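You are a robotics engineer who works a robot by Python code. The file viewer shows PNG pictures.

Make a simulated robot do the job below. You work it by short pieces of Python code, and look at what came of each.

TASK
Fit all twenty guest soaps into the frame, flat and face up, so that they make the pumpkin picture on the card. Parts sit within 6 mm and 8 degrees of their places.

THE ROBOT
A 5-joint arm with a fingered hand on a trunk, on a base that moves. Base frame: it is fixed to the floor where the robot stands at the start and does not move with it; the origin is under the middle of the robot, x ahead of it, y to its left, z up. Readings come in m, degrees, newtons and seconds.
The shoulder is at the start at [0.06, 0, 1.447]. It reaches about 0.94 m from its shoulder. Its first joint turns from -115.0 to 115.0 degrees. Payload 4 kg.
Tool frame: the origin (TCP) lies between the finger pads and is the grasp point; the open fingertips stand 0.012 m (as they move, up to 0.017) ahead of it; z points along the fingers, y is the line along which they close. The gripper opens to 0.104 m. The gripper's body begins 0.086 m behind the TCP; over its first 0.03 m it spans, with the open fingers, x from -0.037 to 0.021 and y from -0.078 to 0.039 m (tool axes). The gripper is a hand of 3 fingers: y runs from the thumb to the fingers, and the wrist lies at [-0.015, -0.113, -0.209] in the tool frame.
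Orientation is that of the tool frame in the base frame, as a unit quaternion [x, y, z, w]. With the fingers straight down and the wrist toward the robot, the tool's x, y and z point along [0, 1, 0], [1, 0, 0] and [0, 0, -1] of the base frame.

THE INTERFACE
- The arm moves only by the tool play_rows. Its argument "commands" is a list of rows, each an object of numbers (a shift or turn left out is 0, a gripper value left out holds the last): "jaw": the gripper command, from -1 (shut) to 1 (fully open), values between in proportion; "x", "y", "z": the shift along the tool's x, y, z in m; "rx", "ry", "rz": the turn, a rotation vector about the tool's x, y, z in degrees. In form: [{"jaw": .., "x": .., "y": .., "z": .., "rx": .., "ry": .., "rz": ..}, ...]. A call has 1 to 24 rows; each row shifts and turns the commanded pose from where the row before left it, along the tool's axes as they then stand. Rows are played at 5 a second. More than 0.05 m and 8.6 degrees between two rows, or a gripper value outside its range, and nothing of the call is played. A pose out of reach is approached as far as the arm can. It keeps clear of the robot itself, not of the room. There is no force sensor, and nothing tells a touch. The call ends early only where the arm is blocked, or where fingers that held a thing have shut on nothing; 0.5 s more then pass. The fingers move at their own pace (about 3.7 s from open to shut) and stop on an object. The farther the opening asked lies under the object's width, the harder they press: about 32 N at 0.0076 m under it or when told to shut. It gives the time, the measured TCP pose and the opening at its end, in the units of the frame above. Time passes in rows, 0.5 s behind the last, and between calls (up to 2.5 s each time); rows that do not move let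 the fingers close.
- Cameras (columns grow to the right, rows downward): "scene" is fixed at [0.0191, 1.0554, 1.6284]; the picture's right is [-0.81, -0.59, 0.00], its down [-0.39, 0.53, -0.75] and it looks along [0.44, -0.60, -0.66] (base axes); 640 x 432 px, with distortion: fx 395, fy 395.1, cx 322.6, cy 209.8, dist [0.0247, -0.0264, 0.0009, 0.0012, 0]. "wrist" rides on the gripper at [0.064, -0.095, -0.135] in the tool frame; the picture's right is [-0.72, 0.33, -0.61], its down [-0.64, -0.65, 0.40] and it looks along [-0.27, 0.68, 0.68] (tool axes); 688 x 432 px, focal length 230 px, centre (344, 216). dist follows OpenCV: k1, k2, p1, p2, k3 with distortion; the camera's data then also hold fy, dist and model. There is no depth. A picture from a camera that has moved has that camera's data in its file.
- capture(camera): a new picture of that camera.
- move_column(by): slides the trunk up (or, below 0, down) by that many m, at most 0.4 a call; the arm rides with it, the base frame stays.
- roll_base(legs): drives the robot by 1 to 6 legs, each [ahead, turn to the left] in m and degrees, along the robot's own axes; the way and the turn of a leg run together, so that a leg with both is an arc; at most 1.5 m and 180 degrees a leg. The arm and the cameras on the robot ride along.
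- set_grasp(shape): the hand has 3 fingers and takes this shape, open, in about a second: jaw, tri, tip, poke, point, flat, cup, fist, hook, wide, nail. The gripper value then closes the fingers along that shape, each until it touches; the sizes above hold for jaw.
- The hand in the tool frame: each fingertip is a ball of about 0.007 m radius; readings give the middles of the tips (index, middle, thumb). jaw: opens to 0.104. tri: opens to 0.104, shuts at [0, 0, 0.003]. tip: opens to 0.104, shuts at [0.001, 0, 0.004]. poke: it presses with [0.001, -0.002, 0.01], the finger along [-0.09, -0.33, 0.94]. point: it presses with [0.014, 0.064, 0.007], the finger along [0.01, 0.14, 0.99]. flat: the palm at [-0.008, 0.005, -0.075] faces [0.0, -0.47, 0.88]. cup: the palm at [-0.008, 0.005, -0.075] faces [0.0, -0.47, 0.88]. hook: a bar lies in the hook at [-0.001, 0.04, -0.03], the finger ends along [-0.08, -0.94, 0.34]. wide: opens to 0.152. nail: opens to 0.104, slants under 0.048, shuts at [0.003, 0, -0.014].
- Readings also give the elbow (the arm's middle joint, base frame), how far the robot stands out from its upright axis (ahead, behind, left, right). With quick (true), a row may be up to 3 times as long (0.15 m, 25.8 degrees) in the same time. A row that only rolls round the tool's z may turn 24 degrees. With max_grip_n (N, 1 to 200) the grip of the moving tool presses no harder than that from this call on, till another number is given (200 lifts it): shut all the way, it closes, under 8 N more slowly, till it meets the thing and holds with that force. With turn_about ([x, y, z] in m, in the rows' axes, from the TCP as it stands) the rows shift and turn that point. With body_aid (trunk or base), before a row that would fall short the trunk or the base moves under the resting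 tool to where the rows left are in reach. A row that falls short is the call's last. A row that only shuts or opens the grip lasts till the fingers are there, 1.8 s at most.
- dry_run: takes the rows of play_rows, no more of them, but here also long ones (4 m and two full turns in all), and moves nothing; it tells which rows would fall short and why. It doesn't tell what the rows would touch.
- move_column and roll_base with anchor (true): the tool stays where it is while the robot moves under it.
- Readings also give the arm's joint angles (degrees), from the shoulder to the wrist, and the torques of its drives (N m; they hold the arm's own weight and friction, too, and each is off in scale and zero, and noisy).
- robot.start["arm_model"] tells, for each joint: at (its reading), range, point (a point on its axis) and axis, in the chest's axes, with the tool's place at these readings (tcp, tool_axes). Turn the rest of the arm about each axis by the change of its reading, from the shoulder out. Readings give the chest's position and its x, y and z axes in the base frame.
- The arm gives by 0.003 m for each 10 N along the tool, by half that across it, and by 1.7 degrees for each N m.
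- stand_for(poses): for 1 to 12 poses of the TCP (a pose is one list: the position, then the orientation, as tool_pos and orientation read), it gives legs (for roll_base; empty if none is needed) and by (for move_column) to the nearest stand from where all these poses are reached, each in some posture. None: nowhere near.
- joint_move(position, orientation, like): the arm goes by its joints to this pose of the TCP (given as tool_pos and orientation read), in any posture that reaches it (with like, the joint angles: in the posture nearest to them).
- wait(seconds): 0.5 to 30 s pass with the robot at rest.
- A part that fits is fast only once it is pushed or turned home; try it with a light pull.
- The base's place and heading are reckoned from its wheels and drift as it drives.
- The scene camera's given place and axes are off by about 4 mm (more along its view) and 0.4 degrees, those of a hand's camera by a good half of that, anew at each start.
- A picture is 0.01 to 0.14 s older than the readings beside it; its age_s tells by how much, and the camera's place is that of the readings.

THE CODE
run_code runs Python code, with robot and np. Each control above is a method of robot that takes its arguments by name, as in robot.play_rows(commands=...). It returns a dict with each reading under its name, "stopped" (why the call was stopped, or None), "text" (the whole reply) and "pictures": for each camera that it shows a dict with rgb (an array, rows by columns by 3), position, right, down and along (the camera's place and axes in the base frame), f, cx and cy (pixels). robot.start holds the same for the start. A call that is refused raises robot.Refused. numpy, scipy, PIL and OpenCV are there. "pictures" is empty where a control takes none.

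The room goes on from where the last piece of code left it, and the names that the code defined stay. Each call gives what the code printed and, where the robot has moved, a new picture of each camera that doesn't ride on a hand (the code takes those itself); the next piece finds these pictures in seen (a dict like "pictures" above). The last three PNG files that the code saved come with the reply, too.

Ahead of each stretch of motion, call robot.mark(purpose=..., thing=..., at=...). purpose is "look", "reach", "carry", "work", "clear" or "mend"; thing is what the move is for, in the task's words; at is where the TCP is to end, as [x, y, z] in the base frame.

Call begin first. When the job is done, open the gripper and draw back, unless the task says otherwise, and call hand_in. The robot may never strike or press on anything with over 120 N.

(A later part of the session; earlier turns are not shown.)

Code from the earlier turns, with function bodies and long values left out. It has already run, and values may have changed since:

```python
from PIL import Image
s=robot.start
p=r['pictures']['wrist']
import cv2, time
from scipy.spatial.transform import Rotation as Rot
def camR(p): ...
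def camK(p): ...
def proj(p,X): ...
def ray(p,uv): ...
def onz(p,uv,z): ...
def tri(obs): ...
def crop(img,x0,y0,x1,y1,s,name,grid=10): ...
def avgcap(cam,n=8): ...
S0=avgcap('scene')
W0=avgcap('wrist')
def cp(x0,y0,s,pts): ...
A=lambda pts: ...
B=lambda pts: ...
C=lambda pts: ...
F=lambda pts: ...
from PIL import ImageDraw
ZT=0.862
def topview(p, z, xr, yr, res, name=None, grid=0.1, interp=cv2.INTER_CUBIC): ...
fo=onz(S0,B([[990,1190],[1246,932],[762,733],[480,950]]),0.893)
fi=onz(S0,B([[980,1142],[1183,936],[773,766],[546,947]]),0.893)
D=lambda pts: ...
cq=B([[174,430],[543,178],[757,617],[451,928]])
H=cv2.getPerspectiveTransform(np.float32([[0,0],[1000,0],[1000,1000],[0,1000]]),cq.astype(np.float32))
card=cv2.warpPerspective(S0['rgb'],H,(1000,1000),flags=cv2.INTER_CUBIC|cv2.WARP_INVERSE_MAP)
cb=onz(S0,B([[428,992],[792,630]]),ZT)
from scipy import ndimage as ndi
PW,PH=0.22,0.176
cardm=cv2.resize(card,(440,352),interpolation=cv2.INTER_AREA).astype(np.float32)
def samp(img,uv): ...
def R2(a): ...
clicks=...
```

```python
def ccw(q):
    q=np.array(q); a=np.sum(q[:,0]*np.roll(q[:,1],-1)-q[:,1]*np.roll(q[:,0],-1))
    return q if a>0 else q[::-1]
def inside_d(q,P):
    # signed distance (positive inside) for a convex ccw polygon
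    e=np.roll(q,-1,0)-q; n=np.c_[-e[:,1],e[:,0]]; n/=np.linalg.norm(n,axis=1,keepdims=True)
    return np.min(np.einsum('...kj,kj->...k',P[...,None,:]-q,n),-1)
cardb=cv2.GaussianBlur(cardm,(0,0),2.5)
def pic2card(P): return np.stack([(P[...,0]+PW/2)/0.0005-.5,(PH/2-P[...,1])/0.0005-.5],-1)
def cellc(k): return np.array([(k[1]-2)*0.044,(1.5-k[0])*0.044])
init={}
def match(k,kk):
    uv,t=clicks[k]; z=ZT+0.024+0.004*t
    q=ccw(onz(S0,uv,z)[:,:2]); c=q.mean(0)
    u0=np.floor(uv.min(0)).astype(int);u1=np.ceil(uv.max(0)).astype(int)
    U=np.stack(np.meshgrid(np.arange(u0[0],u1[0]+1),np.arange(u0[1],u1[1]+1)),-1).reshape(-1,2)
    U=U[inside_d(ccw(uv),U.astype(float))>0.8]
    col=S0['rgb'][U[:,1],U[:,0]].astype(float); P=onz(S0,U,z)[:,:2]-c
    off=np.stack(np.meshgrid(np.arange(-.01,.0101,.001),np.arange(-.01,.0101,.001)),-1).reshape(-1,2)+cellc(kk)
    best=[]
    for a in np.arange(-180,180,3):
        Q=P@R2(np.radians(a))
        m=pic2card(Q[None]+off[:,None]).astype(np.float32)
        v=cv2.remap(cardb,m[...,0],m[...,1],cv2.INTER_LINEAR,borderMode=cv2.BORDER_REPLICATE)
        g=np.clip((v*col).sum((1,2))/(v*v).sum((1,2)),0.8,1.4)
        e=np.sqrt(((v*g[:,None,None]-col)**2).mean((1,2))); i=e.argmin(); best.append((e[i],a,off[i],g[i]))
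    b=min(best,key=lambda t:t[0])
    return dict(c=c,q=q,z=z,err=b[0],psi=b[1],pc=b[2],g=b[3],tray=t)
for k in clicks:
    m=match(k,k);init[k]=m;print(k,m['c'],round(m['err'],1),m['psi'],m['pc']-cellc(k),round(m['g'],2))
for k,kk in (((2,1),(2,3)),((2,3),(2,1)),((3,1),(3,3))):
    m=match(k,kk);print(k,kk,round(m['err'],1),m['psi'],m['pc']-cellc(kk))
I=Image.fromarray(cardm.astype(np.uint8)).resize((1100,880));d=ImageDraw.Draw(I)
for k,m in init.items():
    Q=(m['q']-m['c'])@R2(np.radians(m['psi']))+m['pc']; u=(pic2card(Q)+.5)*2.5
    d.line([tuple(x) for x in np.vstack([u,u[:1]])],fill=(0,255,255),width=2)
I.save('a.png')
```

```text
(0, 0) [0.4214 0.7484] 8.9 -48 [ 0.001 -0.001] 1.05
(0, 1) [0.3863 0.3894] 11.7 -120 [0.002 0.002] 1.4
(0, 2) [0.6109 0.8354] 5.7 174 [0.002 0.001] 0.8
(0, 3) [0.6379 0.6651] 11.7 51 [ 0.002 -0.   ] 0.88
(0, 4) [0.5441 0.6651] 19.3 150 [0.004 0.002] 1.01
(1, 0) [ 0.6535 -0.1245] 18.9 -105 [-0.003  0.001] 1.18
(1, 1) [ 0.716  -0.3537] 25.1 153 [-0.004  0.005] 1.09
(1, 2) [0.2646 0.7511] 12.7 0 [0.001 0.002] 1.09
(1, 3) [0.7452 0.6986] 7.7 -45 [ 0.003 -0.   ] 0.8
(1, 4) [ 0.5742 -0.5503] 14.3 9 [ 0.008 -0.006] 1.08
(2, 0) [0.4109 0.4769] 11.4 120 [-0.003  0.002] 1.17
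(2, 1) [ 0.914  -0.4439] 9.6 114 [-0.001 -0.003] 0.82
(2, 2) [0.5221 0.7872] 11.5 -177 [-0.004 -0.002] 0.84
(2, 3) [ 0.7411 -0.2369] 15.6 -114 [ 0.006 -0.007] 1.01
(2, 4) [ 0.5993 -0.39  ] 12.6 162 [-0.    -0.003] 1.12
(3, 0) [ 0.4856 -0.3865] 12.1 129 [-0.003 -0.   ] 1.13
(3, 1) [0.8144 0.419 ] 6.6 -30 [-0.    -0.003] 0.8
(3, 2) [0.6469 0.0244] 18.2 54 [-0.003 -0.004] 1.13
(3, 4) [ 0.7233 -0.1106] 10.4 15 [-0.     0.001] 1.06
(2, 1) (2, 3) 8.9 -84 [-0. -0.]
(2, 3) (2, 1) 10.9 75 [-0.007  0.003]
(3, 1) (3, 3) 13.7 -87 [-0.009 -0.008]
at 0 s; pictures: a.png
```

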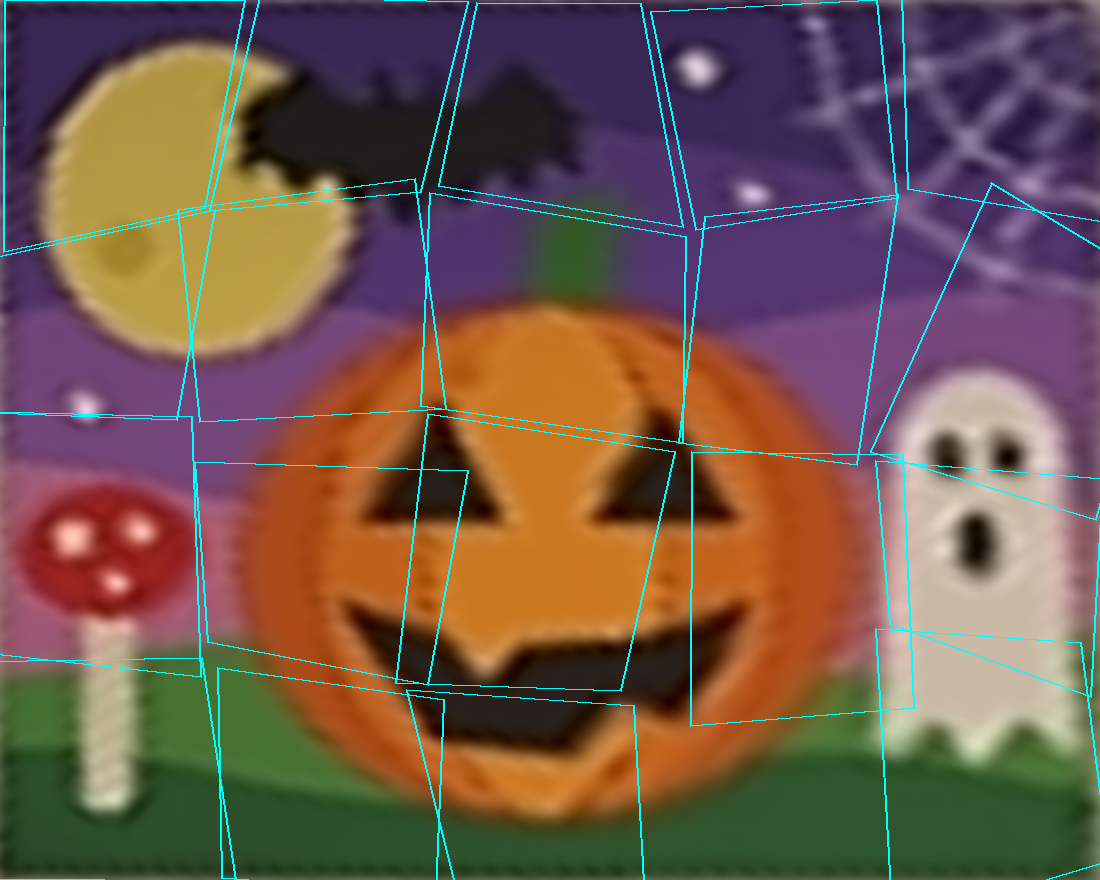

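```python
AM=robot.start['arm_model']
def T(R,p):
    M=np.eye(4);M[:3,:3]=R;M[:3,3]=p;return M
def ortho(R):
    u,_,vt=np.linalg.svd(R);return u@vt
def fk_chest(q):
    M=np.eye(4)
    for i in (0,1,3,5,6):
        ax=np.array(AM['axis'][i]);ax/=np.linalg.norm(ax);p=np.array(AM['point'][i])
        R=Rot.from_rotvec(ax*np.radians(q[i]-AM['at'][i])).as_matrix()
        M=M@T(R,p-R@p)
    return M@T(ortho(np.array(AM['tool_axes']).T),AM['tcp'])
M=fk_chest(AM['at']);Mi=np.linalg.inv(M)
for i in (5,6): print(i,Mi@np.r_[AM['point'][i],1],Mi[:3,:3]@AM['axis'][i])
print(fk_chest([0,0,0,0,0,0,0]));print(fk_chest([0,90,0,0,0,53,0]))
print(Rot.from_quat(s['orientation']).as_matrix(),M[:3,:3])
for rz in (1,2,4,8,20,45):
    print(rz,robot.dry_run(commands=[{'rz':rz}])['text'])
print(robot.dry_run(commands=[{'rz':20}]))
```

```text
5 [-0.015  -0.1134 -0.2092  1.    ] [ 0.9989 -0.0377  0.0284]
6 [-0.0151 -0.0714 -0.1533  1.    ] [0.     0.6018 0.7987]
[[-0.     -0.7987  0.6018  0.0953]
 [ 1.     -0.0002 -0.0002  0.0145]
 [ 0.0002  0.6018  0.7987  0.9295]
 [ 0.      0.      0.      1.    ]]
[[ 0.0001  1.      0.      0.8674]
 [ 1.     -0.0001  0.0003  0.0148]
 [ 0.0003  0.     -1.     -0.2091]
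 [ 0.      0.      0.      1.    ]]
[[-0.9356  0.3276  0.1313]
 [ 0.3503  0.8158  0.4603]
 [ 0.0437  0.4766 -0.878 ]] [[-0.9351  0.3285  0.1329]
 [ 0.3517  0.8149  0.4608]
 [ 0.043   0.4776 -0.8775]]
1 every row is in reach
fingertips at the last pose, as now bent (base frame): [[0.154, 0.323, 0.981], [0.17, 0.319, 0.98], [0.119, 0.226, 0.926]]
2 every row is in reach
fingertips at the last pose, as now bent (base frame): [[0.155, 0.323, 0.981], [0.171, 0.318, 0.98], [0.118, 0.227, 0.926]]
4 would fall short: row 1 (row 1: joint 4 at its end (1 is at the shoulder); short by 0.001 m and 3.0 degrees; no clear posture reaches the last pose from here; with body_aid the robot looks for a place from which the rows are in reach)
fingertips at the last pose, as now bent (base frame): [[0.157, 0.323, 0.981], [0.173, 0.317, 0.98], [0.116, 0.227, 0.926]]
8 would fall short: row 1 (row 1: joint 4 at its end (1 is at the shoulder); short by 0.001 m and 7.0 degrees; no clear posture reaches the last pose from here; with body_aid the robot looks for a place from which the rows are in reach)
fingertips at the last pose, as now bent (base frame): [[0.16, 0.321, 0.981], [0.176, 0.314, 0.979], [0.112, 0.229, 0.927]]
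20 would fall short: row 1 (row 1: joint 4 at its end (1 is at the shoulder); short by 0.001 m and 19.0 degrees; no clear posture reaches the last pose from here; with body_aid the robot looks for a place from which the rows are in reach)
fingertips at the last pose, as now bent (base frame): [[0.171, 0.315, 0.98], [0.185, 0.306, 0.976], [0.102, 0.236, 0.929]]
45 would fall short: row 1 (row 1: joint 4 at its end (1 is at the shoulder); short by 0.001 m and 45.0 degrees; no clear posture reaches the last pose from here; with body_aid the robot looks for a place from which the rows are in reach)
fingertips at the last pose, as now bent (base frame): [[0.189, 0.298, 0.973], [0.197, 0.285, 0.967], [0.086, 0.255, 0.936]]
{'stopped': None, 'text': 'would fall short: row 1 (row 1: joint 4 at its end (1 is at the shoulder); short by 0.001 m and 19.0 degrees; no clear posture reaches the last pose from here; with body_aid the robot looks for a place from which the rows are in reach)\nfingertips at the last pose, as now bent (base frame): [[0.171, 0.315, 0.98], [0.185, 0.306, 0.976], [0.102, 0.236, 0.929]]', 'would fall short': 'row 1 (row 1: joint 4 at its end (1 is at the shoulder); short by 0.001 m and 19.0 degrees; no clear posture reaches the last pose from here; with body_aid the robot looks for a place from which the rows are in reach)', 'fingertips at the last pose, as now bent (base frame)': [[0.171, 0.315, 0.98], [0.185, 0.306, 0.976], [0.102, 0.236, 0.929]], 'pictures': {}}
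at 0 s; pictures: scene
```

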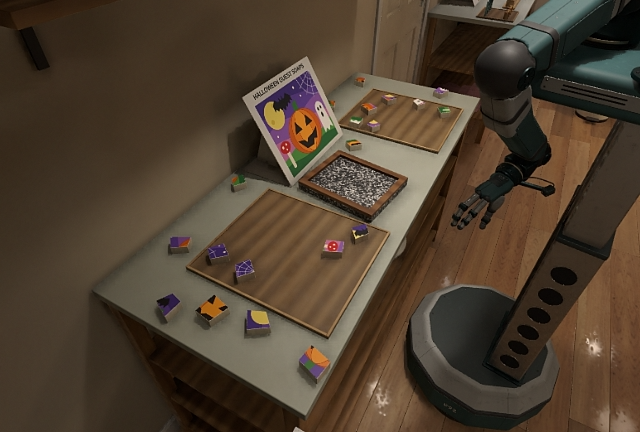

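```python
g=(255*(S0['rgb']/255.)**0.6)
crop(g,330,0,640,432,3,'a.png',20)
print(onz(S0,[[590,117],[576,113],[608,119],[478,143],[434,241],[490,110],[520,100],[480,100],[400,90]],0))
Image.fromarray((255*(topview(S0,0,(-0.9,1.1),(-1.9,1.0),0.003,'b.png',0.2)/255.)**.7).astype(np.uint8))
print(onz(W0,[[160,298],[0,262],[150,400]],0))
```

```text
[[ 0.0031 -2.715   0.    ]
 [ 0.1123 -2.7217 -0.    ]
 [-0.1243 -2.7668  0.    ]
 [ 0.613  -1.76    0.    ]
 [ 0.442  -0.5906  0.    ]
 [ 0.7204 -2.3437  0.    ]
 [ 0.568  -2.691   0.    ]
 [ 0.8576 -2.4801  0.    ]
 [ 1.5387 -2.2421  0.    ]]
[[ 0.1905  0.9263  0.    ]
 [-0.2549  0.9368  0.    ]
 [ 0.2729  0.5621  0.    ]]
at 0 s; pictures: a.png, b.png
```

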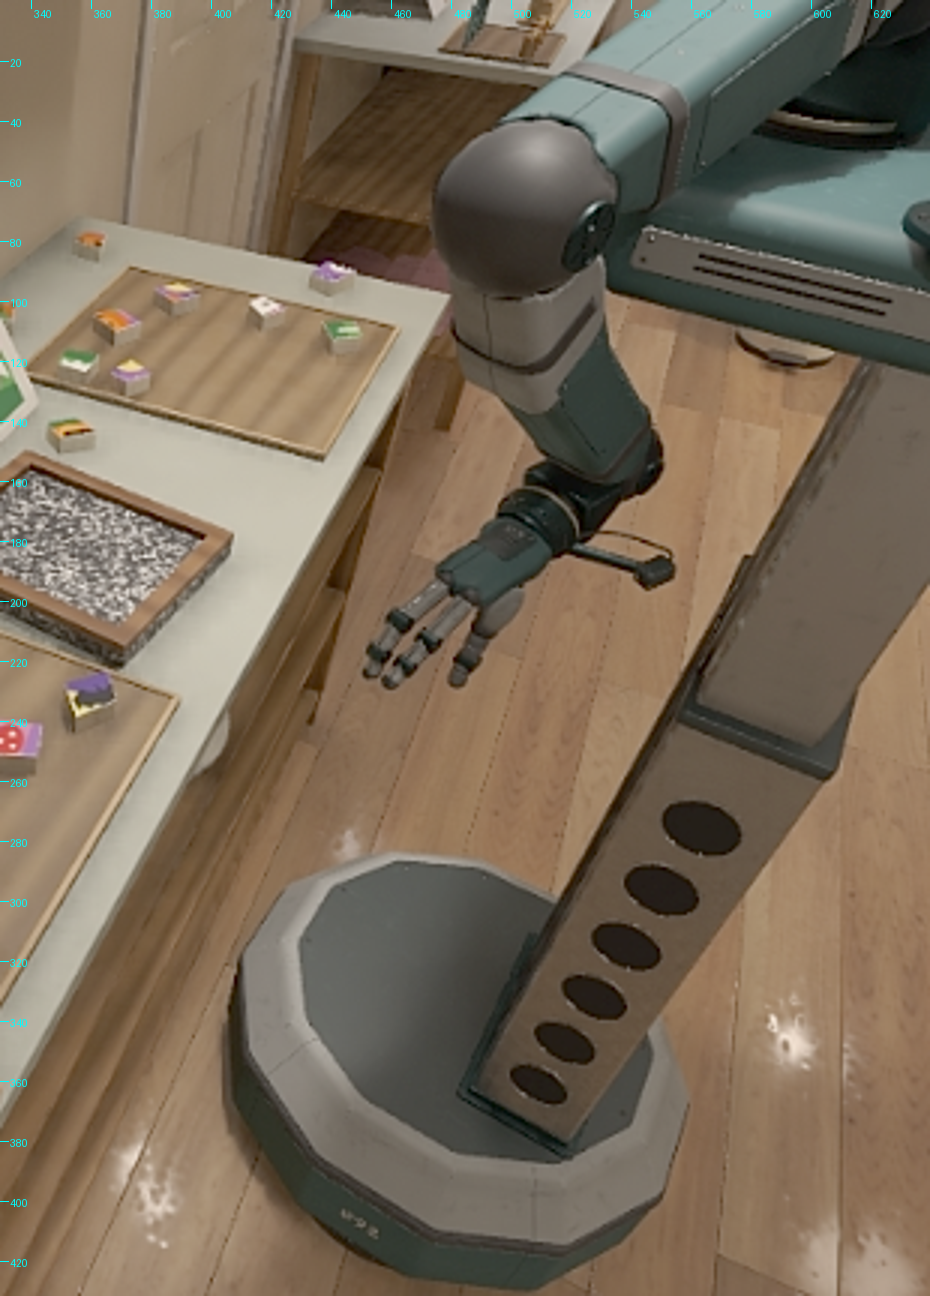

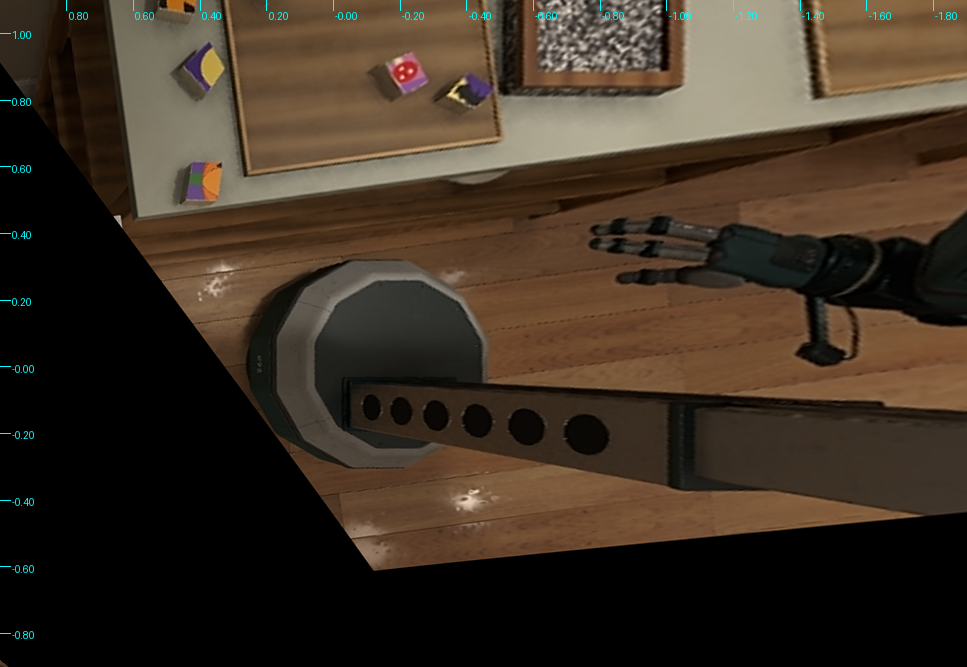

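```python
rad=np.radians;deg=np.degrees
Rx=lambda a:Rot.from_euler('x',a,degrees=True).as_matrix()
Ry=lambda a:Rot.from_euler('y',a,degrees=True).as_matrix()
Rz=lambda a:Rot.from_euler('z',a,degrees=True).as_matrix()
wrap=lambda a:(a+180)%360-180
R0=ortho(np.array([[0,-0.7987,0.6018],[1,0,0],[0,0.6018,0.7987]]))
AX=np.array([0,0.6018,0.7987]);AX/=np.linalg.norm(AX)
WR=np.array([-0.015,-0.1134,-0.2092])
RD=np.array([[0,1,0],[1,0,0],[0,0,-1.]])
ST=dict(robot.start)
def shoulder(st=None):
    st=st or ST
    ax=np.array(st['chest axes']); return np.array(st['chest position'])+0.06*ax[0], deg(np.arctan2(ax[0][1],ax[0][0]))
def mkpose(p,P,roll,sh=None):
    sh=shoulder()[0] if sh is None else sh
    Rl=Ry(P)@Rz(roll)@R0; w=Rl@WR
    d=np.asarray(p[:2])-sh[:2]; r=np.linalg.norm(d)
    th=deg(np.arctan2(d[1],d[0])+np.arcsin(w[1]/r))
    return T(Rz(th)@Rl,p)
def params(M,sh=None):
    sh=shoulder()[0] if sh is None else sh
    W=M[:3,3]+M[:3,:3]@WR; d=W-sh; th=deg(np.arctan2(d[1],d[0]))
    L=Rz(-th)@M[:3,:3]@R0.T; a=L[:,2]
    P=deg(np.arctan2(a[0],a[2]))%360; Q=Ry(-P)@L
    return dict(th=th,P=P,roll=deg(np.arctan2(Q[1,0]-Q[0,1],Q[0,0]+Q[1,1])),off=deg(np.arcsin(a[1])),r=np.hypot(d[0],d[1]),dz=d[2])
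_e=np.array(AM['point'][3])-AM['point'][1];_f=np.array(AM['point'][5])-AM['point'][3];_h=np.array([np.cos(rad(70.51)),np.sin(rad(70.51)),0])
L1=np.linalg.norm(_e);L2=np.linalg.norm(_f)
O1=deg(np.arctan2(_e@_h,_e[2]))-AM['at'][1];O2=deg(np.arctan2(_f@_h,_f[2]))%360-AM['at'][1]-AM['at'][3]
def joints(M,sh=None,hd=None):
    if sh is None: sh,hd=shoulder()
    p=params(M,sh); d=np.hypot(p['r'],p['dz'])
    if d>L1+L2: return None,d
    g=deg(np.arctan2(p['r'],p['dz']))
    a1=g-deg(np.arccos((L1*L1+d*d-L2*L2)/(2*L1*d))); a2=g+deg(np.arccos((L2*L2+d*d-L1*L1)/(2*L2*d)))
    q2=a1-O1;q4=a2-O2-q2
    return np.array([-wrap(p['th']-hd),q2,q4,p['P']-q2-q4,p['roll']]),d
def meas(st=None):
    st=st or ST
    return T(Rot.from_quat(st['orientation']).as_matrix(),st['tool_pos'])
print(L1,L2,O1,O2,joints(meas()),params(meas()))
def cmdpose():
    # where the rows start from, as the dry run reports it
    tips=np.array(ST['fingertips']);A=[];Bv=[]
    for d in ([1.9,0,0],[0,1.9,0],[0,0,1.9],[-1.1,-1.1,-1.1],[0,0,0.0004],[.0003,.0006,0]):
        r=robot.dry_run(commands=[dict(x=d[0],y=d[1],z=d[2])])
        Bv.append(r['fingertips at the last pose, as now bent (base frame)']);A.append(tips+d)
    A=np.vstack(A);Bv=np.vstack(Bv)
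    R,_=Rot.align_vectors(Bv-Bv.mean(0),A-A.mean(0));R=R.as_matrix();p=Bv.mean(0)-R@A.mean(0)
    return T(R,p),np.abs(A@R.T+p-Bv).max()
t0=time.time();Mc,e=cmdpose();print(Mc,e,time.time()-t0,params(Mc));print(meas())
```

```text
0.3414340639127854 0.35657947220780956 6.268368622350735 -6.034926239545825 (array([ -71.0856,  101.056 ,  127.9877, -114.5593,    2.9459]), np.float64(0.37174102494471867)) {'th': np.float64(71.08561937462267), 'P': np.float64(114.48429916069213), 'roll': np.float64(2.9459455817196325), 'off': np.float64(-0.4257038078243988), 'r': np.float64(0.08271837738777063), 'dz': np.float64(-0.362421108200508)}
Traceback (most recent call last):
  File "code9", line 51, in <module>
    t0=time.time();Mc,e=cmdpose();print(Mc,e,time.time()-t0,params(Mc));print(meas())
                        ~~~~~~~^^
  File "code9", line 46, in cmdpose
    r=robot.dry_run(commands=[dict(x=d[0],y=d[1],z=d[2])])
Refused: 1.9 is not a number from -1.5 to 1.5
at 0 s; pictures: none, as the robot has not moved
```

```python
def cmdpose():
    tips=np.array(ST['fingertips']);A=[];Bv=[]
    for d in ([1.4,0,0],[0,1.4,0],[0,0,1.4],[-1.1,-1.1,-1.1],[0,0,0.0004],[.0003,.0006,0],[-1.3,1.2,.3],[1,-1.3,-.6]):
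        r=robot.dry_run(commands=[dict(x=d[0],y=d[1],z=d[2])])
        Bv.append(r['fingertips at the last pose, as now bent (base frame)']);A.append(tips+d)
    A=np.vstack(A);Bv=np.vstack(Bv)
    R,_=Rot.align_vectors(Bv-Bv.mean(0),A-A.mean(0));R=R.as_matrix();p=Bv.mean(0)-R@A.mean(0)
    return T(R,p),np.abs(A@R.T+p-Bv).max()
def dif(A,B): return ((B[:3,3]-A[:3,3])*1000).round(2),Rot.from_matrix(B[:3,:3]@A[:3,:3].T).as_rotvec(degrees=True).round(3)
t0=time.time();Mc,e=cmdpose();print(Mc,e,time.time()-t0,params(Mc));print(dif(meas(),Mc))
CAM0=np.linalg.inv(meas())@T(camR(W0),W0['position']);print(CAM0)
print(np.linalg.inv(Mc)@T(camR(W0),W0['position']))
tw=np.array(ST['fingertips'])@meas()[:3,:3].T+meas()[:3,3]
print(proj(W0,tw),proj(S0,tw))
print(robot.capture(camera='wrist').keys())
```

```text
[[-0.9351  0.3284  0.1329  0.1391]
 [ 0.3517  0.815   0.4606  0.273 ]
 [ 0.0429  0.4775 -0.8776  0.9559]
 [ 0.      0.      0.      1.    ]] 0.0012786173473364748 4.710813045501709 {'th': np.float64(70.49996137130555), 'P': np.float64(114.4295884861545), 'roll': np.float64(2.6997397758571378), 'off': np.float64(0.007229922476373851), 'r': np.float64(0.08328686910118253), 'dz': np.float64(-0.3618725069013258)}
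(array([1.43, 0.26, 0.72]), array([ 0.036, -0.06 , -0.09 ]))
[[-0.7183 -0.6408 -0.2711  0.0651]
 [ 0.3242 -0.653   0.6845 -0.0934]
 [-0.6156  0.4037  0.6768 -0.1349]
 [ 0.      0.      0.      1.    ]]
[[-0.7188 -0.6409 -0.2694  0.066 ]
 [ 0.3256 -0.6528  0.684  -0.0943]
 [-0.6143  0.404   0.6779 -0.1348]
 [ 0.      0.      0.      1.    ]]
[[350.2897 209.6208]
 [364.3734 221.4859]
 [297.6512 345.3629]] [[462.2736 228.9204]
 [456.1069 224.5713]
 [484.5513 227.9221]]
dict_keys(['stopped', 'text', 'taken', 'pictures'])
at 0 s; pictures: scene
```

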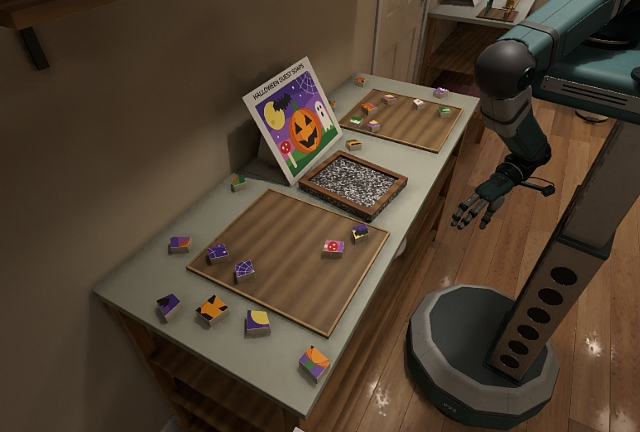

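```python
SH=np.array([0.06,-0.0001,1.4466]);HD=0.0
def shoulder(st=None): return SH,HD
CMD=Mc.copy()
LOG=[];PICS=[]
def sm(t,a=0,b=1):
    t=np.clip((t-a)/(b-a),0,1);return t*t*(3-2*t)
def sample(f,v=0.045,w=8.2,v0=0.3,v1=0.2,acc=0.3,nmax=24):
    ts=np.linspace(0,1,241);Ms=[f(t) for t in ts]
    dm=np.array([max(np.linalg.norm(b[:3,3]-a[:3,3])/v,deg(Rot.from_matrix(a[:3,:3].T@b[:3,:3]).magnitude())/w,1e-9) for a,b in zip(Ms,Ms[1:])])
    m=np.r_[0,np.cumsum(dm)];mm=(m[1:]+m[:-1])/2
    sp=np.minimum(1,np.minimum(np.sqrt(v0**2+2*acc*mm),np.sqrt(v1**2+2*acc*(m[-1]-mm))))
    tt=np.r_[0,np.cumsum(dm/sp)];n=max(1,int(np.ceil(tt[-1])))
    return [f(t) for t in np.interp(np.arange(1,n+1)/n*tt[-1],tt,ts)]
def torows(Ms,M0):
    rows=[]
    for M in Ms:
        Dm=np.linalg.inv(M0)@M;rv=Rot.from_matrix(Dm[:3,:3]).as_rotvec(degrees=True)
        rows.append(dict(zip(('x','y','z','rx','ry','rz'),map(float,np.r_[Dm[:3,3],rv]))));M0=M
    return rows
LIM=np.array([[-112,112],[-18,155],[13,147],[-115,115],[-172,172]])
def check(Ms):
    for i,M in enumerate(Ms):
        q,d=joints(M)
        assert q is not None,('reach',i,d)
        assert np.all(q>=LIM[:,0]) and np.all(q<=LIM[:,1]),('limit',i,q)
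def upd(r):
    global ST
    ST={**ST,**{k:v for k,v in r.items() if k!='pictures'}};LOG.append((CMD.copy(),dict(ST)))
def play(Ms,jaw=None,pre=(),post=(),verbose=True,**kw):
    global CMD
    check(Ms);rows=torows(Ms,CMD)
    if jaw is not None:
        for i,j in (jaw.items() if isinstance(jaw,dict) else [(0,jaw)]): rows[min(i,len(rows)-1)]['jaw']=float(j)
    rows=list(pre)+rows+list(post);Ms=[CMD]*len(pre)+list(Ms);Ms=Ms+[Ms[-1] if Ms else CMD]*len(post)
    for i in range(0,len(rows),24):
        r=robot.play_rows(commands=rows[i:i+24],**kw);CMD=Ms[min(i+24,len(rows))-1].copy();upd(r)
        if r['stopped']: print(r['text']);raise RuntimeError('stopped '+str(r['stopped']))
    if verbose: print('rows',len(rows),'t',r['t'],'err',*dif(CMD,meas()),'w',r['gripper_width'],'chest z',r['chest position'][2])
    return r
def snap(tag='',n=4):
    p=avgcap('wrist',n);p['cmd']=CMD.copy();p['st']=dict(ST);p['tag']=tag;p['stand']=STAND;PICS.append(p);return p
STAND=0
def polar(p): d=p[:2]-SH[:2];return np.array([deg(np.arctan2(d[1],d[0])),np.linalg.norm(d),p[2]])
def unpolar(a): return np.array([SH[0]+a[1]*np.cos(rad(a[0])),SH[1]+a[1]*np.sin(rad(a[0])),a[2]])
a0=polar(CMD[:3,3]);a1=polar(np.array([0.47,0.04,1.22]));p0=params(CMD)
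f=lambda t:mkpose(unpolar(a0+(a1-a0)*np.array([t,t,1-(1-t)**1.6])),p0['P']+(143-p0['P'])*t,p0['roll']*(1-t))
Ms=sample(f);print(len(Ms),robot.dry_run(commands=torows(Ms,CMD))['text'])
robot.mark(purpose='reach',thing='guest soap with the mouth, right of the frame',at=[0.647,0.024,0.88])
r=play(Ms);print(r['text'],list(r['pictures']))
p=snap('high');Image.fromarray(p['rgb']).resize((1376,864),Image.BICUBIC).save('a.png')
```

```text
14 would fall short: row 1, 2, 3, 4, 5, 6, 7, 8, 9, 10, 11, 12, 13, 14 (row 1: the arm would meet the robot's body; short by 0.013 m and 2.0 degrees; another posture of the arm reaches the last pose; with body_aid the robot looks for a place from which the rows are in reach)
fingertips at the last pose, as now bent (base frame): [[0.527, 0.05, 1.217], [0.529, 0.033, 1.216], [0.411, 0.036, 1.218]]
Traceback (most recent call last):
  File "code11", line 50, in <module>
    r=play(Ms);print(r['text'],list(r['pictures']))
  File "code11", line 32, in play
    check(Ms);rows=torows(Ms,CMD)
    ~~~~~^^^^
  File "code11", line 26, in check
    assert np.all(q>=LIM[:,0]) and np.all(q<=LIM[:,1]),('limit',i,q)
           ^^^^^^^^^^^^^^^^^^^^^^^^^^^^^^^^^^^^^^^^^^^
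AssertionError: ('limit', 4, array([-48.3764,  65.6134, 149.6535, -91.3606,   1.7824]))
at 0 s; pictures: scene
```

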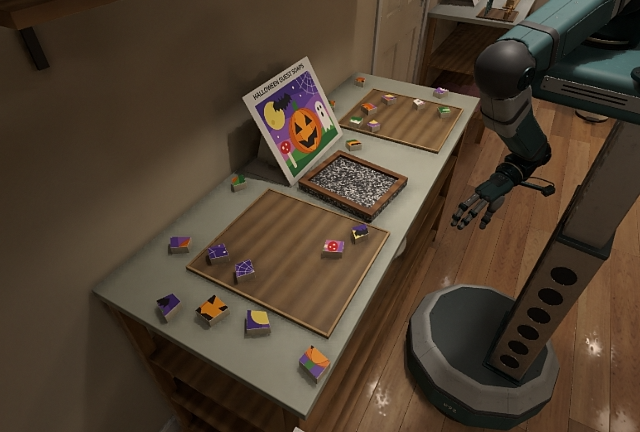

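```python
def dry(Ms,M0=None):
    rows=torows(Ms[:24],CMD) if len(Ms)<=24 else torows(Ms[1::2][:23]+[Ms[-1]],CMD)
    t=robot.dry_run(commands=rows)['text']
    if not t.startswith('every row'): print(t); raise RuntimeError('dry run')
a1=polar(np.array([0.50,0.03,1.21]))
f=lambda t:mkpose(unpolar(a0+(a1-a0)*np.array([t**1.6,1-(1-t)**2.5,t])),p0['P']+(143-p0['P'])*t,p0['roll']*(1-t))
Ms=sample(f);check(Ms);dry(Ms)
r=play(Ms);print(r['text'],list(r['pictures']))
p=snap('high');Image.fromarray(p['rgb']).resize((1376,864),Image.BICUBIC).save('a.png')
```

```text
would fall short: row 1, 2, 3, 4, 5, 6, 7, 8, 9, 10, 11, 12, 13, 14, 15, 16 (row 1: the arm would meet the robot's body; short by 0.011 m and 1.0 degrees; another posture of the arm reaches the last pose; with body_aid the robot looks for a place from which the rows are in reach)
fingertips at the last pose, as now bent (base frame): [[0.557, 0.038, 1.207], [0.559, 0.021, 1.206], [0.441, 0.028, 1.208]]
Traceback (most recent call last):
  File "code12", line 8, in <module>
    Ms=sample(f);check(Ms);dry(Ms)
                           ~~~^^^^
  File "code12", line 5, in dry
    if not t.startswith('every row'): print(t); raise RuntimeError('dry run')
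                                                ^^^^^^^^^^^^^^^^^^^^^^^^^^^^^
RuntimeError: dry run
at 0 s; pictures: scene
```

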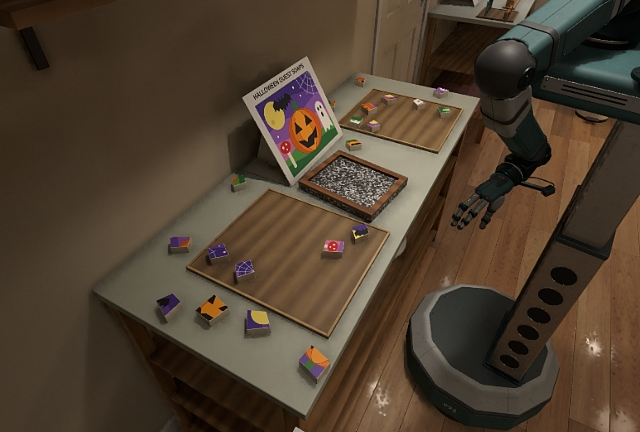

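```python
for da,dr,dz,dP in ((0,.02,0,0),(0,.04,0,0),(0,.02,-.01,0),(-5,0,0,0),(0,.1,0,0),(0,.2,0,0),(0,.15,0.03,0),(0,.05,.02,-5)):
    M=mkpose(unpolar(a0+[da,dr,dz]),p0['P']+dP,p0['roll'])
    print(da,dr,dz,dP,joints(M)[0],robot.dry_run(commands=torows([M],CMD))['text'][:110])
```

```text
0 0.02 0 0 [ -70.7072   98.3904  127.0653 -111.0261    2.667 ] every row is in reach
fingertips at the last pose, as now bent (base frame): [[0.158, 0.343, 0.981], [0.174, 0
0 0.04 0 0 [ -70.9005   96.1372  125.8885 -107.596     2.667 ] every row is in reach
fingertips at the last pose, as now bent (base frame): [[0.164, 0.362, 0.981], [0.18, 0.
0 0.02 -0.01 0 [ -70.7072   99.8122  125.178  -110.5606    2.667 ] every row is in reach
fingertips at the last pose, as now bent (base frame): [[0.158, 0.343, 0.971], [0.174, 0
-5 0 0 0 [ -65.4866  100.8355  128.0437 -114.4496    2.667 ] would fall short: row 1 (row 1: the arm would meet the robot's body; short by 0.009 m and 2.0 degrees; no clea
0 0.1 0 0 [-71.3597  90.5844 121.2179 -97.3727   2.667 ] every row is in reach
fingertips at the last pose, as now bent (base frame): [[0.18, 0.42, 0.981], [0.196, 0.4
0 0.2 0 0 [-71.872   85.3943 109.8769 -80.8415   2.667 ] every row is in reach
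fingertips at the last pose, as now bent (base frame): [[0.207, 0.516, 0.981], [0.224, 0
0 0.15 0.03 0 [-71.6453  82.3578 121.1915 -89.1197   2.667 ] every row is in reach
fingertips at the last pose, as now bent (base frame): [[0.193, 0.468, 1.011], [0.21, 0.
0 0.05 0.02 -5 [ -70.9885   95.8773  126.3039 -112.7516    2.667 ] every row is in reach
fingertips at the last pose, as now bent (base frame): [[0.165, 0.37, 1.006], [0.182, 0.
at 0 s; pictures: scene
```

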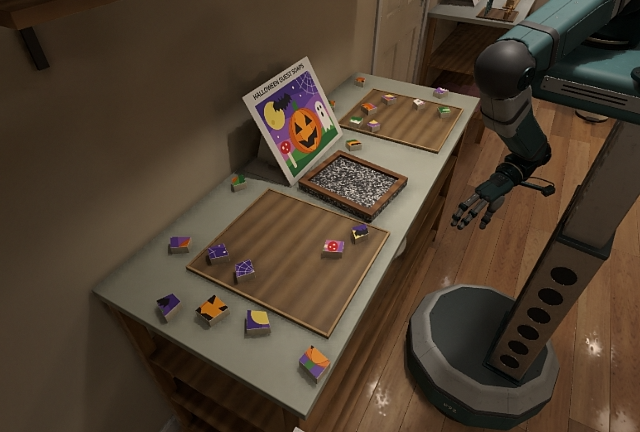

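```python
f=lambda t:mkpose(unpolar(a0+(a1-a0)*np.array([sm(t,.12,1),1-(1-t)**3.5,0.15*t+.85*sm(t,.1,1)])),p0['P']+(143-p0['P'])*t,p0['roll']*(1-t))
Ms=sample(f);check(Ms);dry(Ms)
r=play(Ms);print(r['text'],list(r['pictures']))
p=snap('high');Image.fromarray(p['rgb']).resize((1376,864),Image.BICUBIC).save('a.png')
```

```text
would fall short: row 4, 5, 6, 7, 8, 9, 10, 11, 12, 13, 14, 15, 16, 17 (row 4: the arm would meet the robot's body; short by 0.025 m and 3.0 degrees; another posture of the arm reaches the last pose; with body_aid the robot looks for a place from which the rows are in reach)
fingertips at the last pose, as now bent (base frame): [[0.558, 0.038, 1.207], [0.559, 0.021, 1.206], [0.441, 0.028, 1.208]]
Traceback (most recent call last):
  File "code14", line 3, in <module>
    Ms=sample(f);check(Ms);dry(Ms)
                           ~~~^^^^
  File "code12", line 5, in dry
    if not t.startswith('every row'): print(t); raise RuntimeError('dry run')
                                                ^^^^^^^^^^^^^^^^^^^^^^^^^^^^^
RuntimeError: dry run
at 0 s; pictures: scene
```

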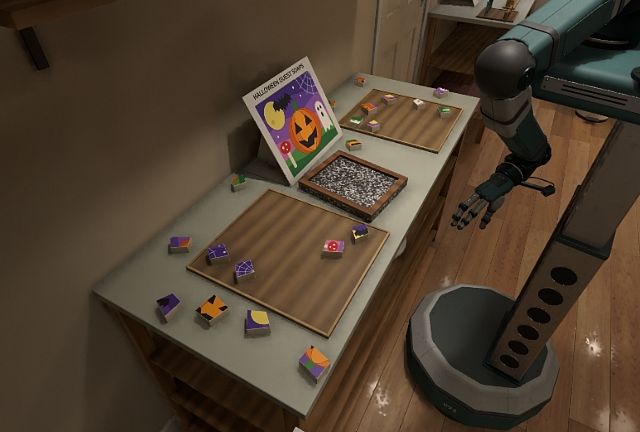

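```python
print([polar(M[:3,3]) for M in Ms[:6]])
Mo=mkpose(unpolar(a0+[0,.3,0.02]),130,0)
for az in (65,55,45,30,15,0,-30):
    out=[]
    for z in (1.0,1.1,1.2):
        rs=np.arange(.6,.29,-.02)
        L=[Mo]+[mkpose(unpolar([a,.6,z]),143,0) for a in np.linspace(72,az,6)]+[mkpose(unpolar([az,r_,z]),143,0) for r_ in rs]
        t=robot.dry_run(commands=torows(L,CMD)).get('would fall short','')
        if t:
            i=int(t.split('(row ')[1].split(':')[0]);out.append((z,round(rs[i-8],2) if i>=8 else -i,t.split(':')[1][:30]))
        else: out.append((z,'ok'))
    print(az,out)
```

```text
[array([73.8395,  0.304 ,  0.9574]), array([73.8395,  0.3365,  0.9602]), array([71.6311,  0.3735,  0.9735]), array([66.7107,  0.3947,  0.9929]), array([61.3714,  0.4076,  1.0122]), array([55.9729,  0.4164,  1.0311])]
65 [(1.0, np.float64(0.36), " the arm would meet the robot'"), (1.1, np.float64(0.38), " the arm would meet the robot'"), (1.2, np.float64(0.36), ' joint 3 at its end (1 is at t')]
55 [(1.0, np.float64(0.32), " the arm would meet the robot'"), (1.1, np.float64(0.34), " the arm would meet the robot'"), (1.2, np.float64(0.36), ' joint 3 at its end (1 is at t')]
45 [(1.0, 'ok'), (1.1, np.float64(0.34), ' joint 3 at its end (1 is at t'), (1.2, np.float64(0.36), ' joint 3 at its end (1 is at t')]
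30 [(1.0, 'ok'), (1.1, np.float64(0.34), ' joint 3 at its end (1 is at t'), (1.2, np.float64(0.36), ' joint 3 at its end (1 is at t')]
15 [(1.0, 'ok'), (1.1, np.float64(0.34), ' joint 3 at its end (1 is at t'), (1.2, np.float64(0.36), ' joint 3 at its end (1 is at t')]
0 [(1.0, 'ok'), (1.1, np.float64(0.34), ' joint 3 at its end (1 is at t'), (1.2, np.float64(0.36), ' joint 3 at its end (1 is at t')]
-30 [(1.0, 'ok'), (1.1, np.float64(0.34), ' joint 3 at its end (1 is at t'), (1.2, np.float64(0.36), ' joint 3 at its end (1 is at t')]
at 0 s; pictures: scene
```

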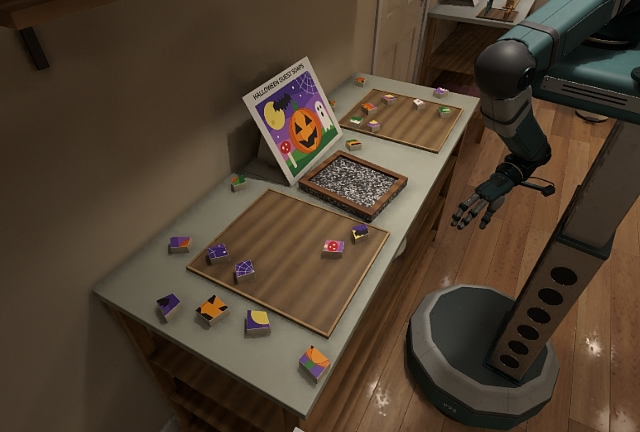

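```python
def bez(P,t):
    P=np.array(P,float)
    while len(P)>1: P=P[:-1]*(1-t)+P[1:]*t
    return P[0]
f=lambda t:mkpose(unpolar(bez([a0,[a0[0],.56,.98],[62,.52,1.08],a1],t)),p0['P']+(143-p0['P'])*(1-(1-t)**2),p0['roll']*(1-t))
Ms=sample(f);check(Ms);dry(Ms)
r=play(Ms);print(r['text'],list(r['pictures']))
p=snap('high');Image.fromarray(p['rgb']).resize((1376,864),Image.BICUBIC).save('a.png')
```

```text
rows 20 t 4.5 err [-1.9  1.5  0.6] [ 0.165 -0.156 -0.182] w 0.104 chest z 1.4466
t: 4.5
tool_pos: [0.4981, 0.0315, 1.2106]
orientation: [0.696, 0.718, 0.002, 0.0]
gripper_width: 0.104
shape: jaw
fingertips: [[0.0068, 0.0585, 0.0036], [-0.0115, 0.0593, 0.0034], [0.0002, -0.0597, 0.0021]]
joint angles: [-2.1, 24.1, 0.0, 136.6, 0.0, -17.8, 0.3]
joint torques: [1.53, -14.32, -0.35, -2.38, 0.05, -0.79, -0.11]
elbow: [0.2346, 0.0045, 1.7423]
joints allow a turn about the tool's z of: [0.0, 0.0]
trunk travel left (down, up): [-0.96, 0.03]
robot x, y, heading: [0.003, -0.0009, -0.1]
stands out: [0.575, 0.286, 0.326, 0.326]
chest position: [0.0003, 0.0002, 1.4466]
chest axes: [[1.0, 0.0, 0.0], [0.0, 1.0, 0.0], [0.0, 0.0, 1.0]] []
at 4 s; pictures: scene, a.png
```

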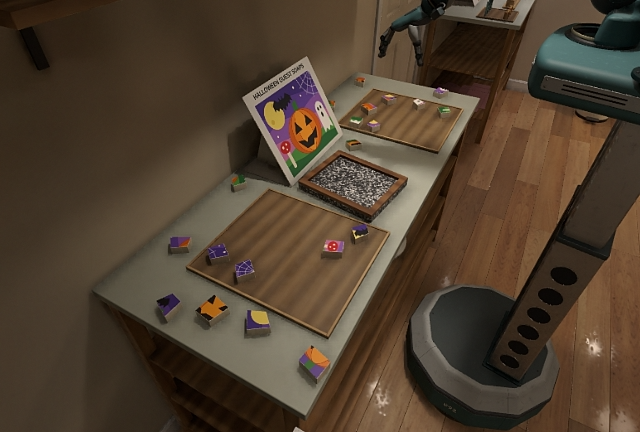

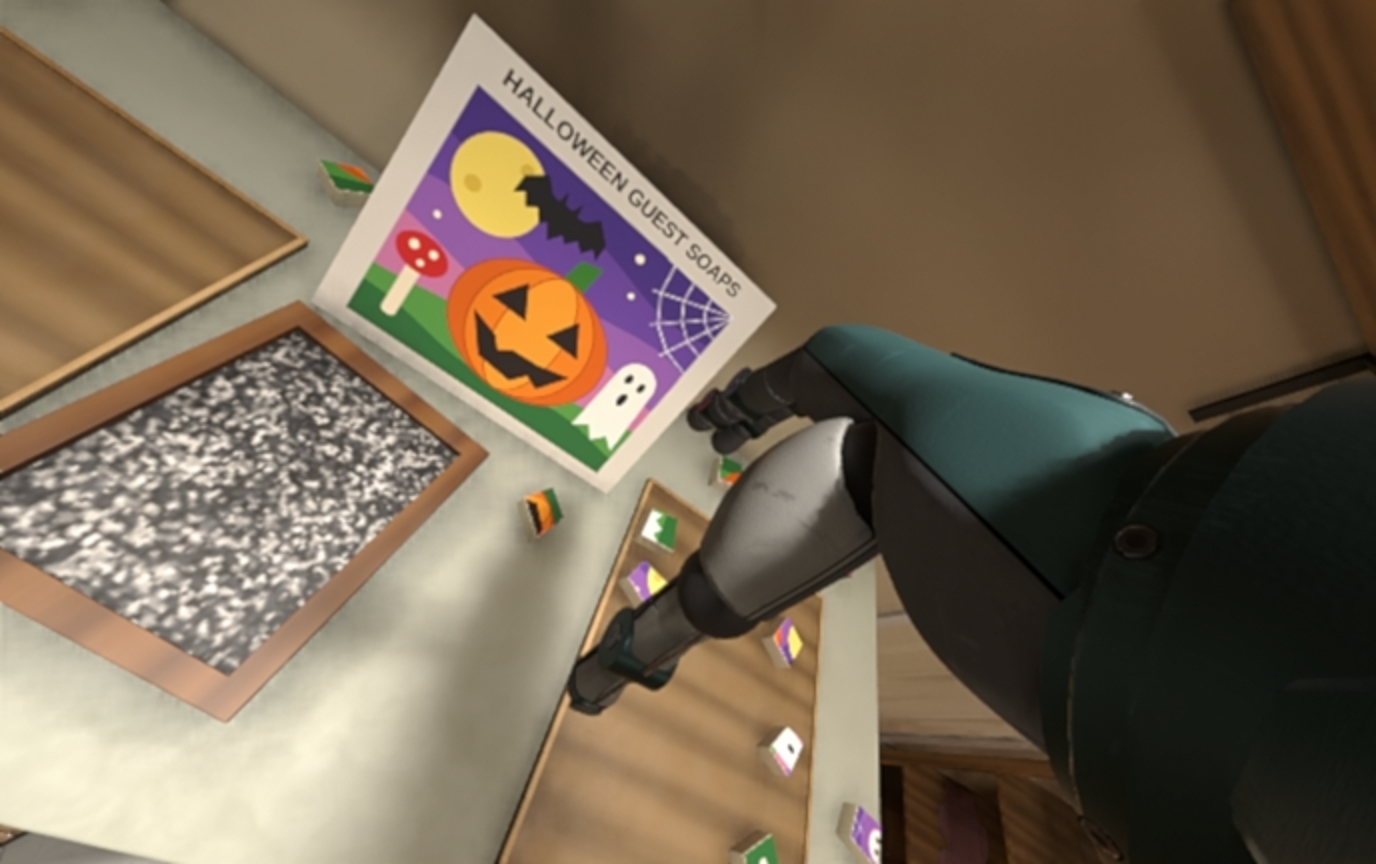

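```python
r=robot.move_column(by=-0.2);upd(r);print(r['text'])
Mc,e=cmdpose();print(dif(CMD,Mc));CMD=Mc;SH=SH+[0,0,r['chest position'][2]-1.4466]
p=snap('mid');
r=robot.set_grasp(shape='tip');upd(r);print(r['text'])
p=snap('mid tip');Image.fromarray(p['rgb']).resize((1376,864),Image.BICUBIC).save('a.png')
Mc,e=cmdpose();print(dif(CMD,Mc),params(Mc));CMD=Mc
for p in PICS: print(p['tag'],dif(CAM0,np.linalg.inv(meas(p['st']))@T(camR(p),p['position'])),dif(CAM0,np.linalg.inv(p['cmd'])@T(camR(p),p['position'])))
```

```text
t: 7.5
tool_pos: [0.4993, 0.0303, 1.0107]
orientation: [0.695, 0.719, 0.001, 0.0]
gripper_width: 0.104
shape: jaw
fingertips: [[0.0068, 0.0585, 0.0036], [-0.0115, 0.0593, 0.0034], [0.0002, -0.0597, 0.0021]]
joint angles: [-2.0, 24.0, 0.0, 136.6, 0.0, -17.7, 0.1]
joint torques: [1.27, -14.4, -0.31, -2.31, 0.03, -0.95, -0.08]
elbow: [0.2325, 0.005, 1.5432]
trunk travel left (down, up): [-0.76, 0.23]
robot x, y, heading: [0.003, -0.0009, -0.1]
stands out: [0.575, 0.286, 0.326, 0.326]
chest position: [0.0012, 0.0005, 1.2483]
chest axes: [[1.0, 0.0, -0.0002], [0.0, 1.0, 0.0], [0.0002, 0.0, 1.0]]
(array([  -1.22,   -0.19, -199.92]), array([-0.002,  0.001,  0.005]))
t: 8.4
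tool_pos: [0.4992, 0.0303, 1.0104]
orientation: [0.695, 0.719, 0.001, 0.0]
gripper_width: 0.1032
shape: tip
fingertips: [[0.0012, 0.0581, 0.003], [-0.0087, -0.0038, -0.043], [0.0002, -0.0597, 0.0021]]
joint angles: [-2.0, 24.0, 0.0, 136.6, 0.0, -17.7, 0.1]
joint torques: [1.21, -14.46, -0.34, -2.22, 0.05, -0.83, -0.08]
elbow: [0.2316, 0.0059, 1.5407]
trunk travel left (down, up): [-0.76, 0.23]
robot x, y, heading: [0.003, -0.0009, -0.1]
stands out: [0.565, 0.286, 0.326, 0.326]
chest position: [0.001, 0.0005, 1.2483]
chest axes: [[1.0, 0.0, 0.0], [0.0, 1.0, -0.0001], [0.0, 0.0001, 1.0]]
(array([ 0.12, -0.  , -0.  ]), array([ 0.001, -0.003, -0.004])) {'th': np.float64(1.9365849803930257), 'P': np.float64(142.99864581837474), 'roll': np.float64(-0.02308640498702319), 'off': np.float64(0.016932987713638593), 'r': np.float64(0.3262592821028734), 'dz': np.float64(-0.029026767823716382)}
high (array([-0.9 , -1.38, -0.37]), array([ 0.19 ,  0.21 , -0.112])) (array([ 0.58, -3.4 , -0.88]), array([0.028, 0.369, 0.069]))
mid (array([-0.7 , -1.99, -0.42]), array([-0.049,  0.114, -0.028])) (array([-0.38, -1.62, -0.99]), array([-0.13 ,  0.196, -0.003]))
mid tip (array([-0.7 , -1.99, -0.42]), array([-0.053,  0.112, -0.03 ])) (array([-0.38, -1.72, -0.69]), array([-0.134,  0.194, -0.006]))
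at 8 s; pictures: scene, a.png
```

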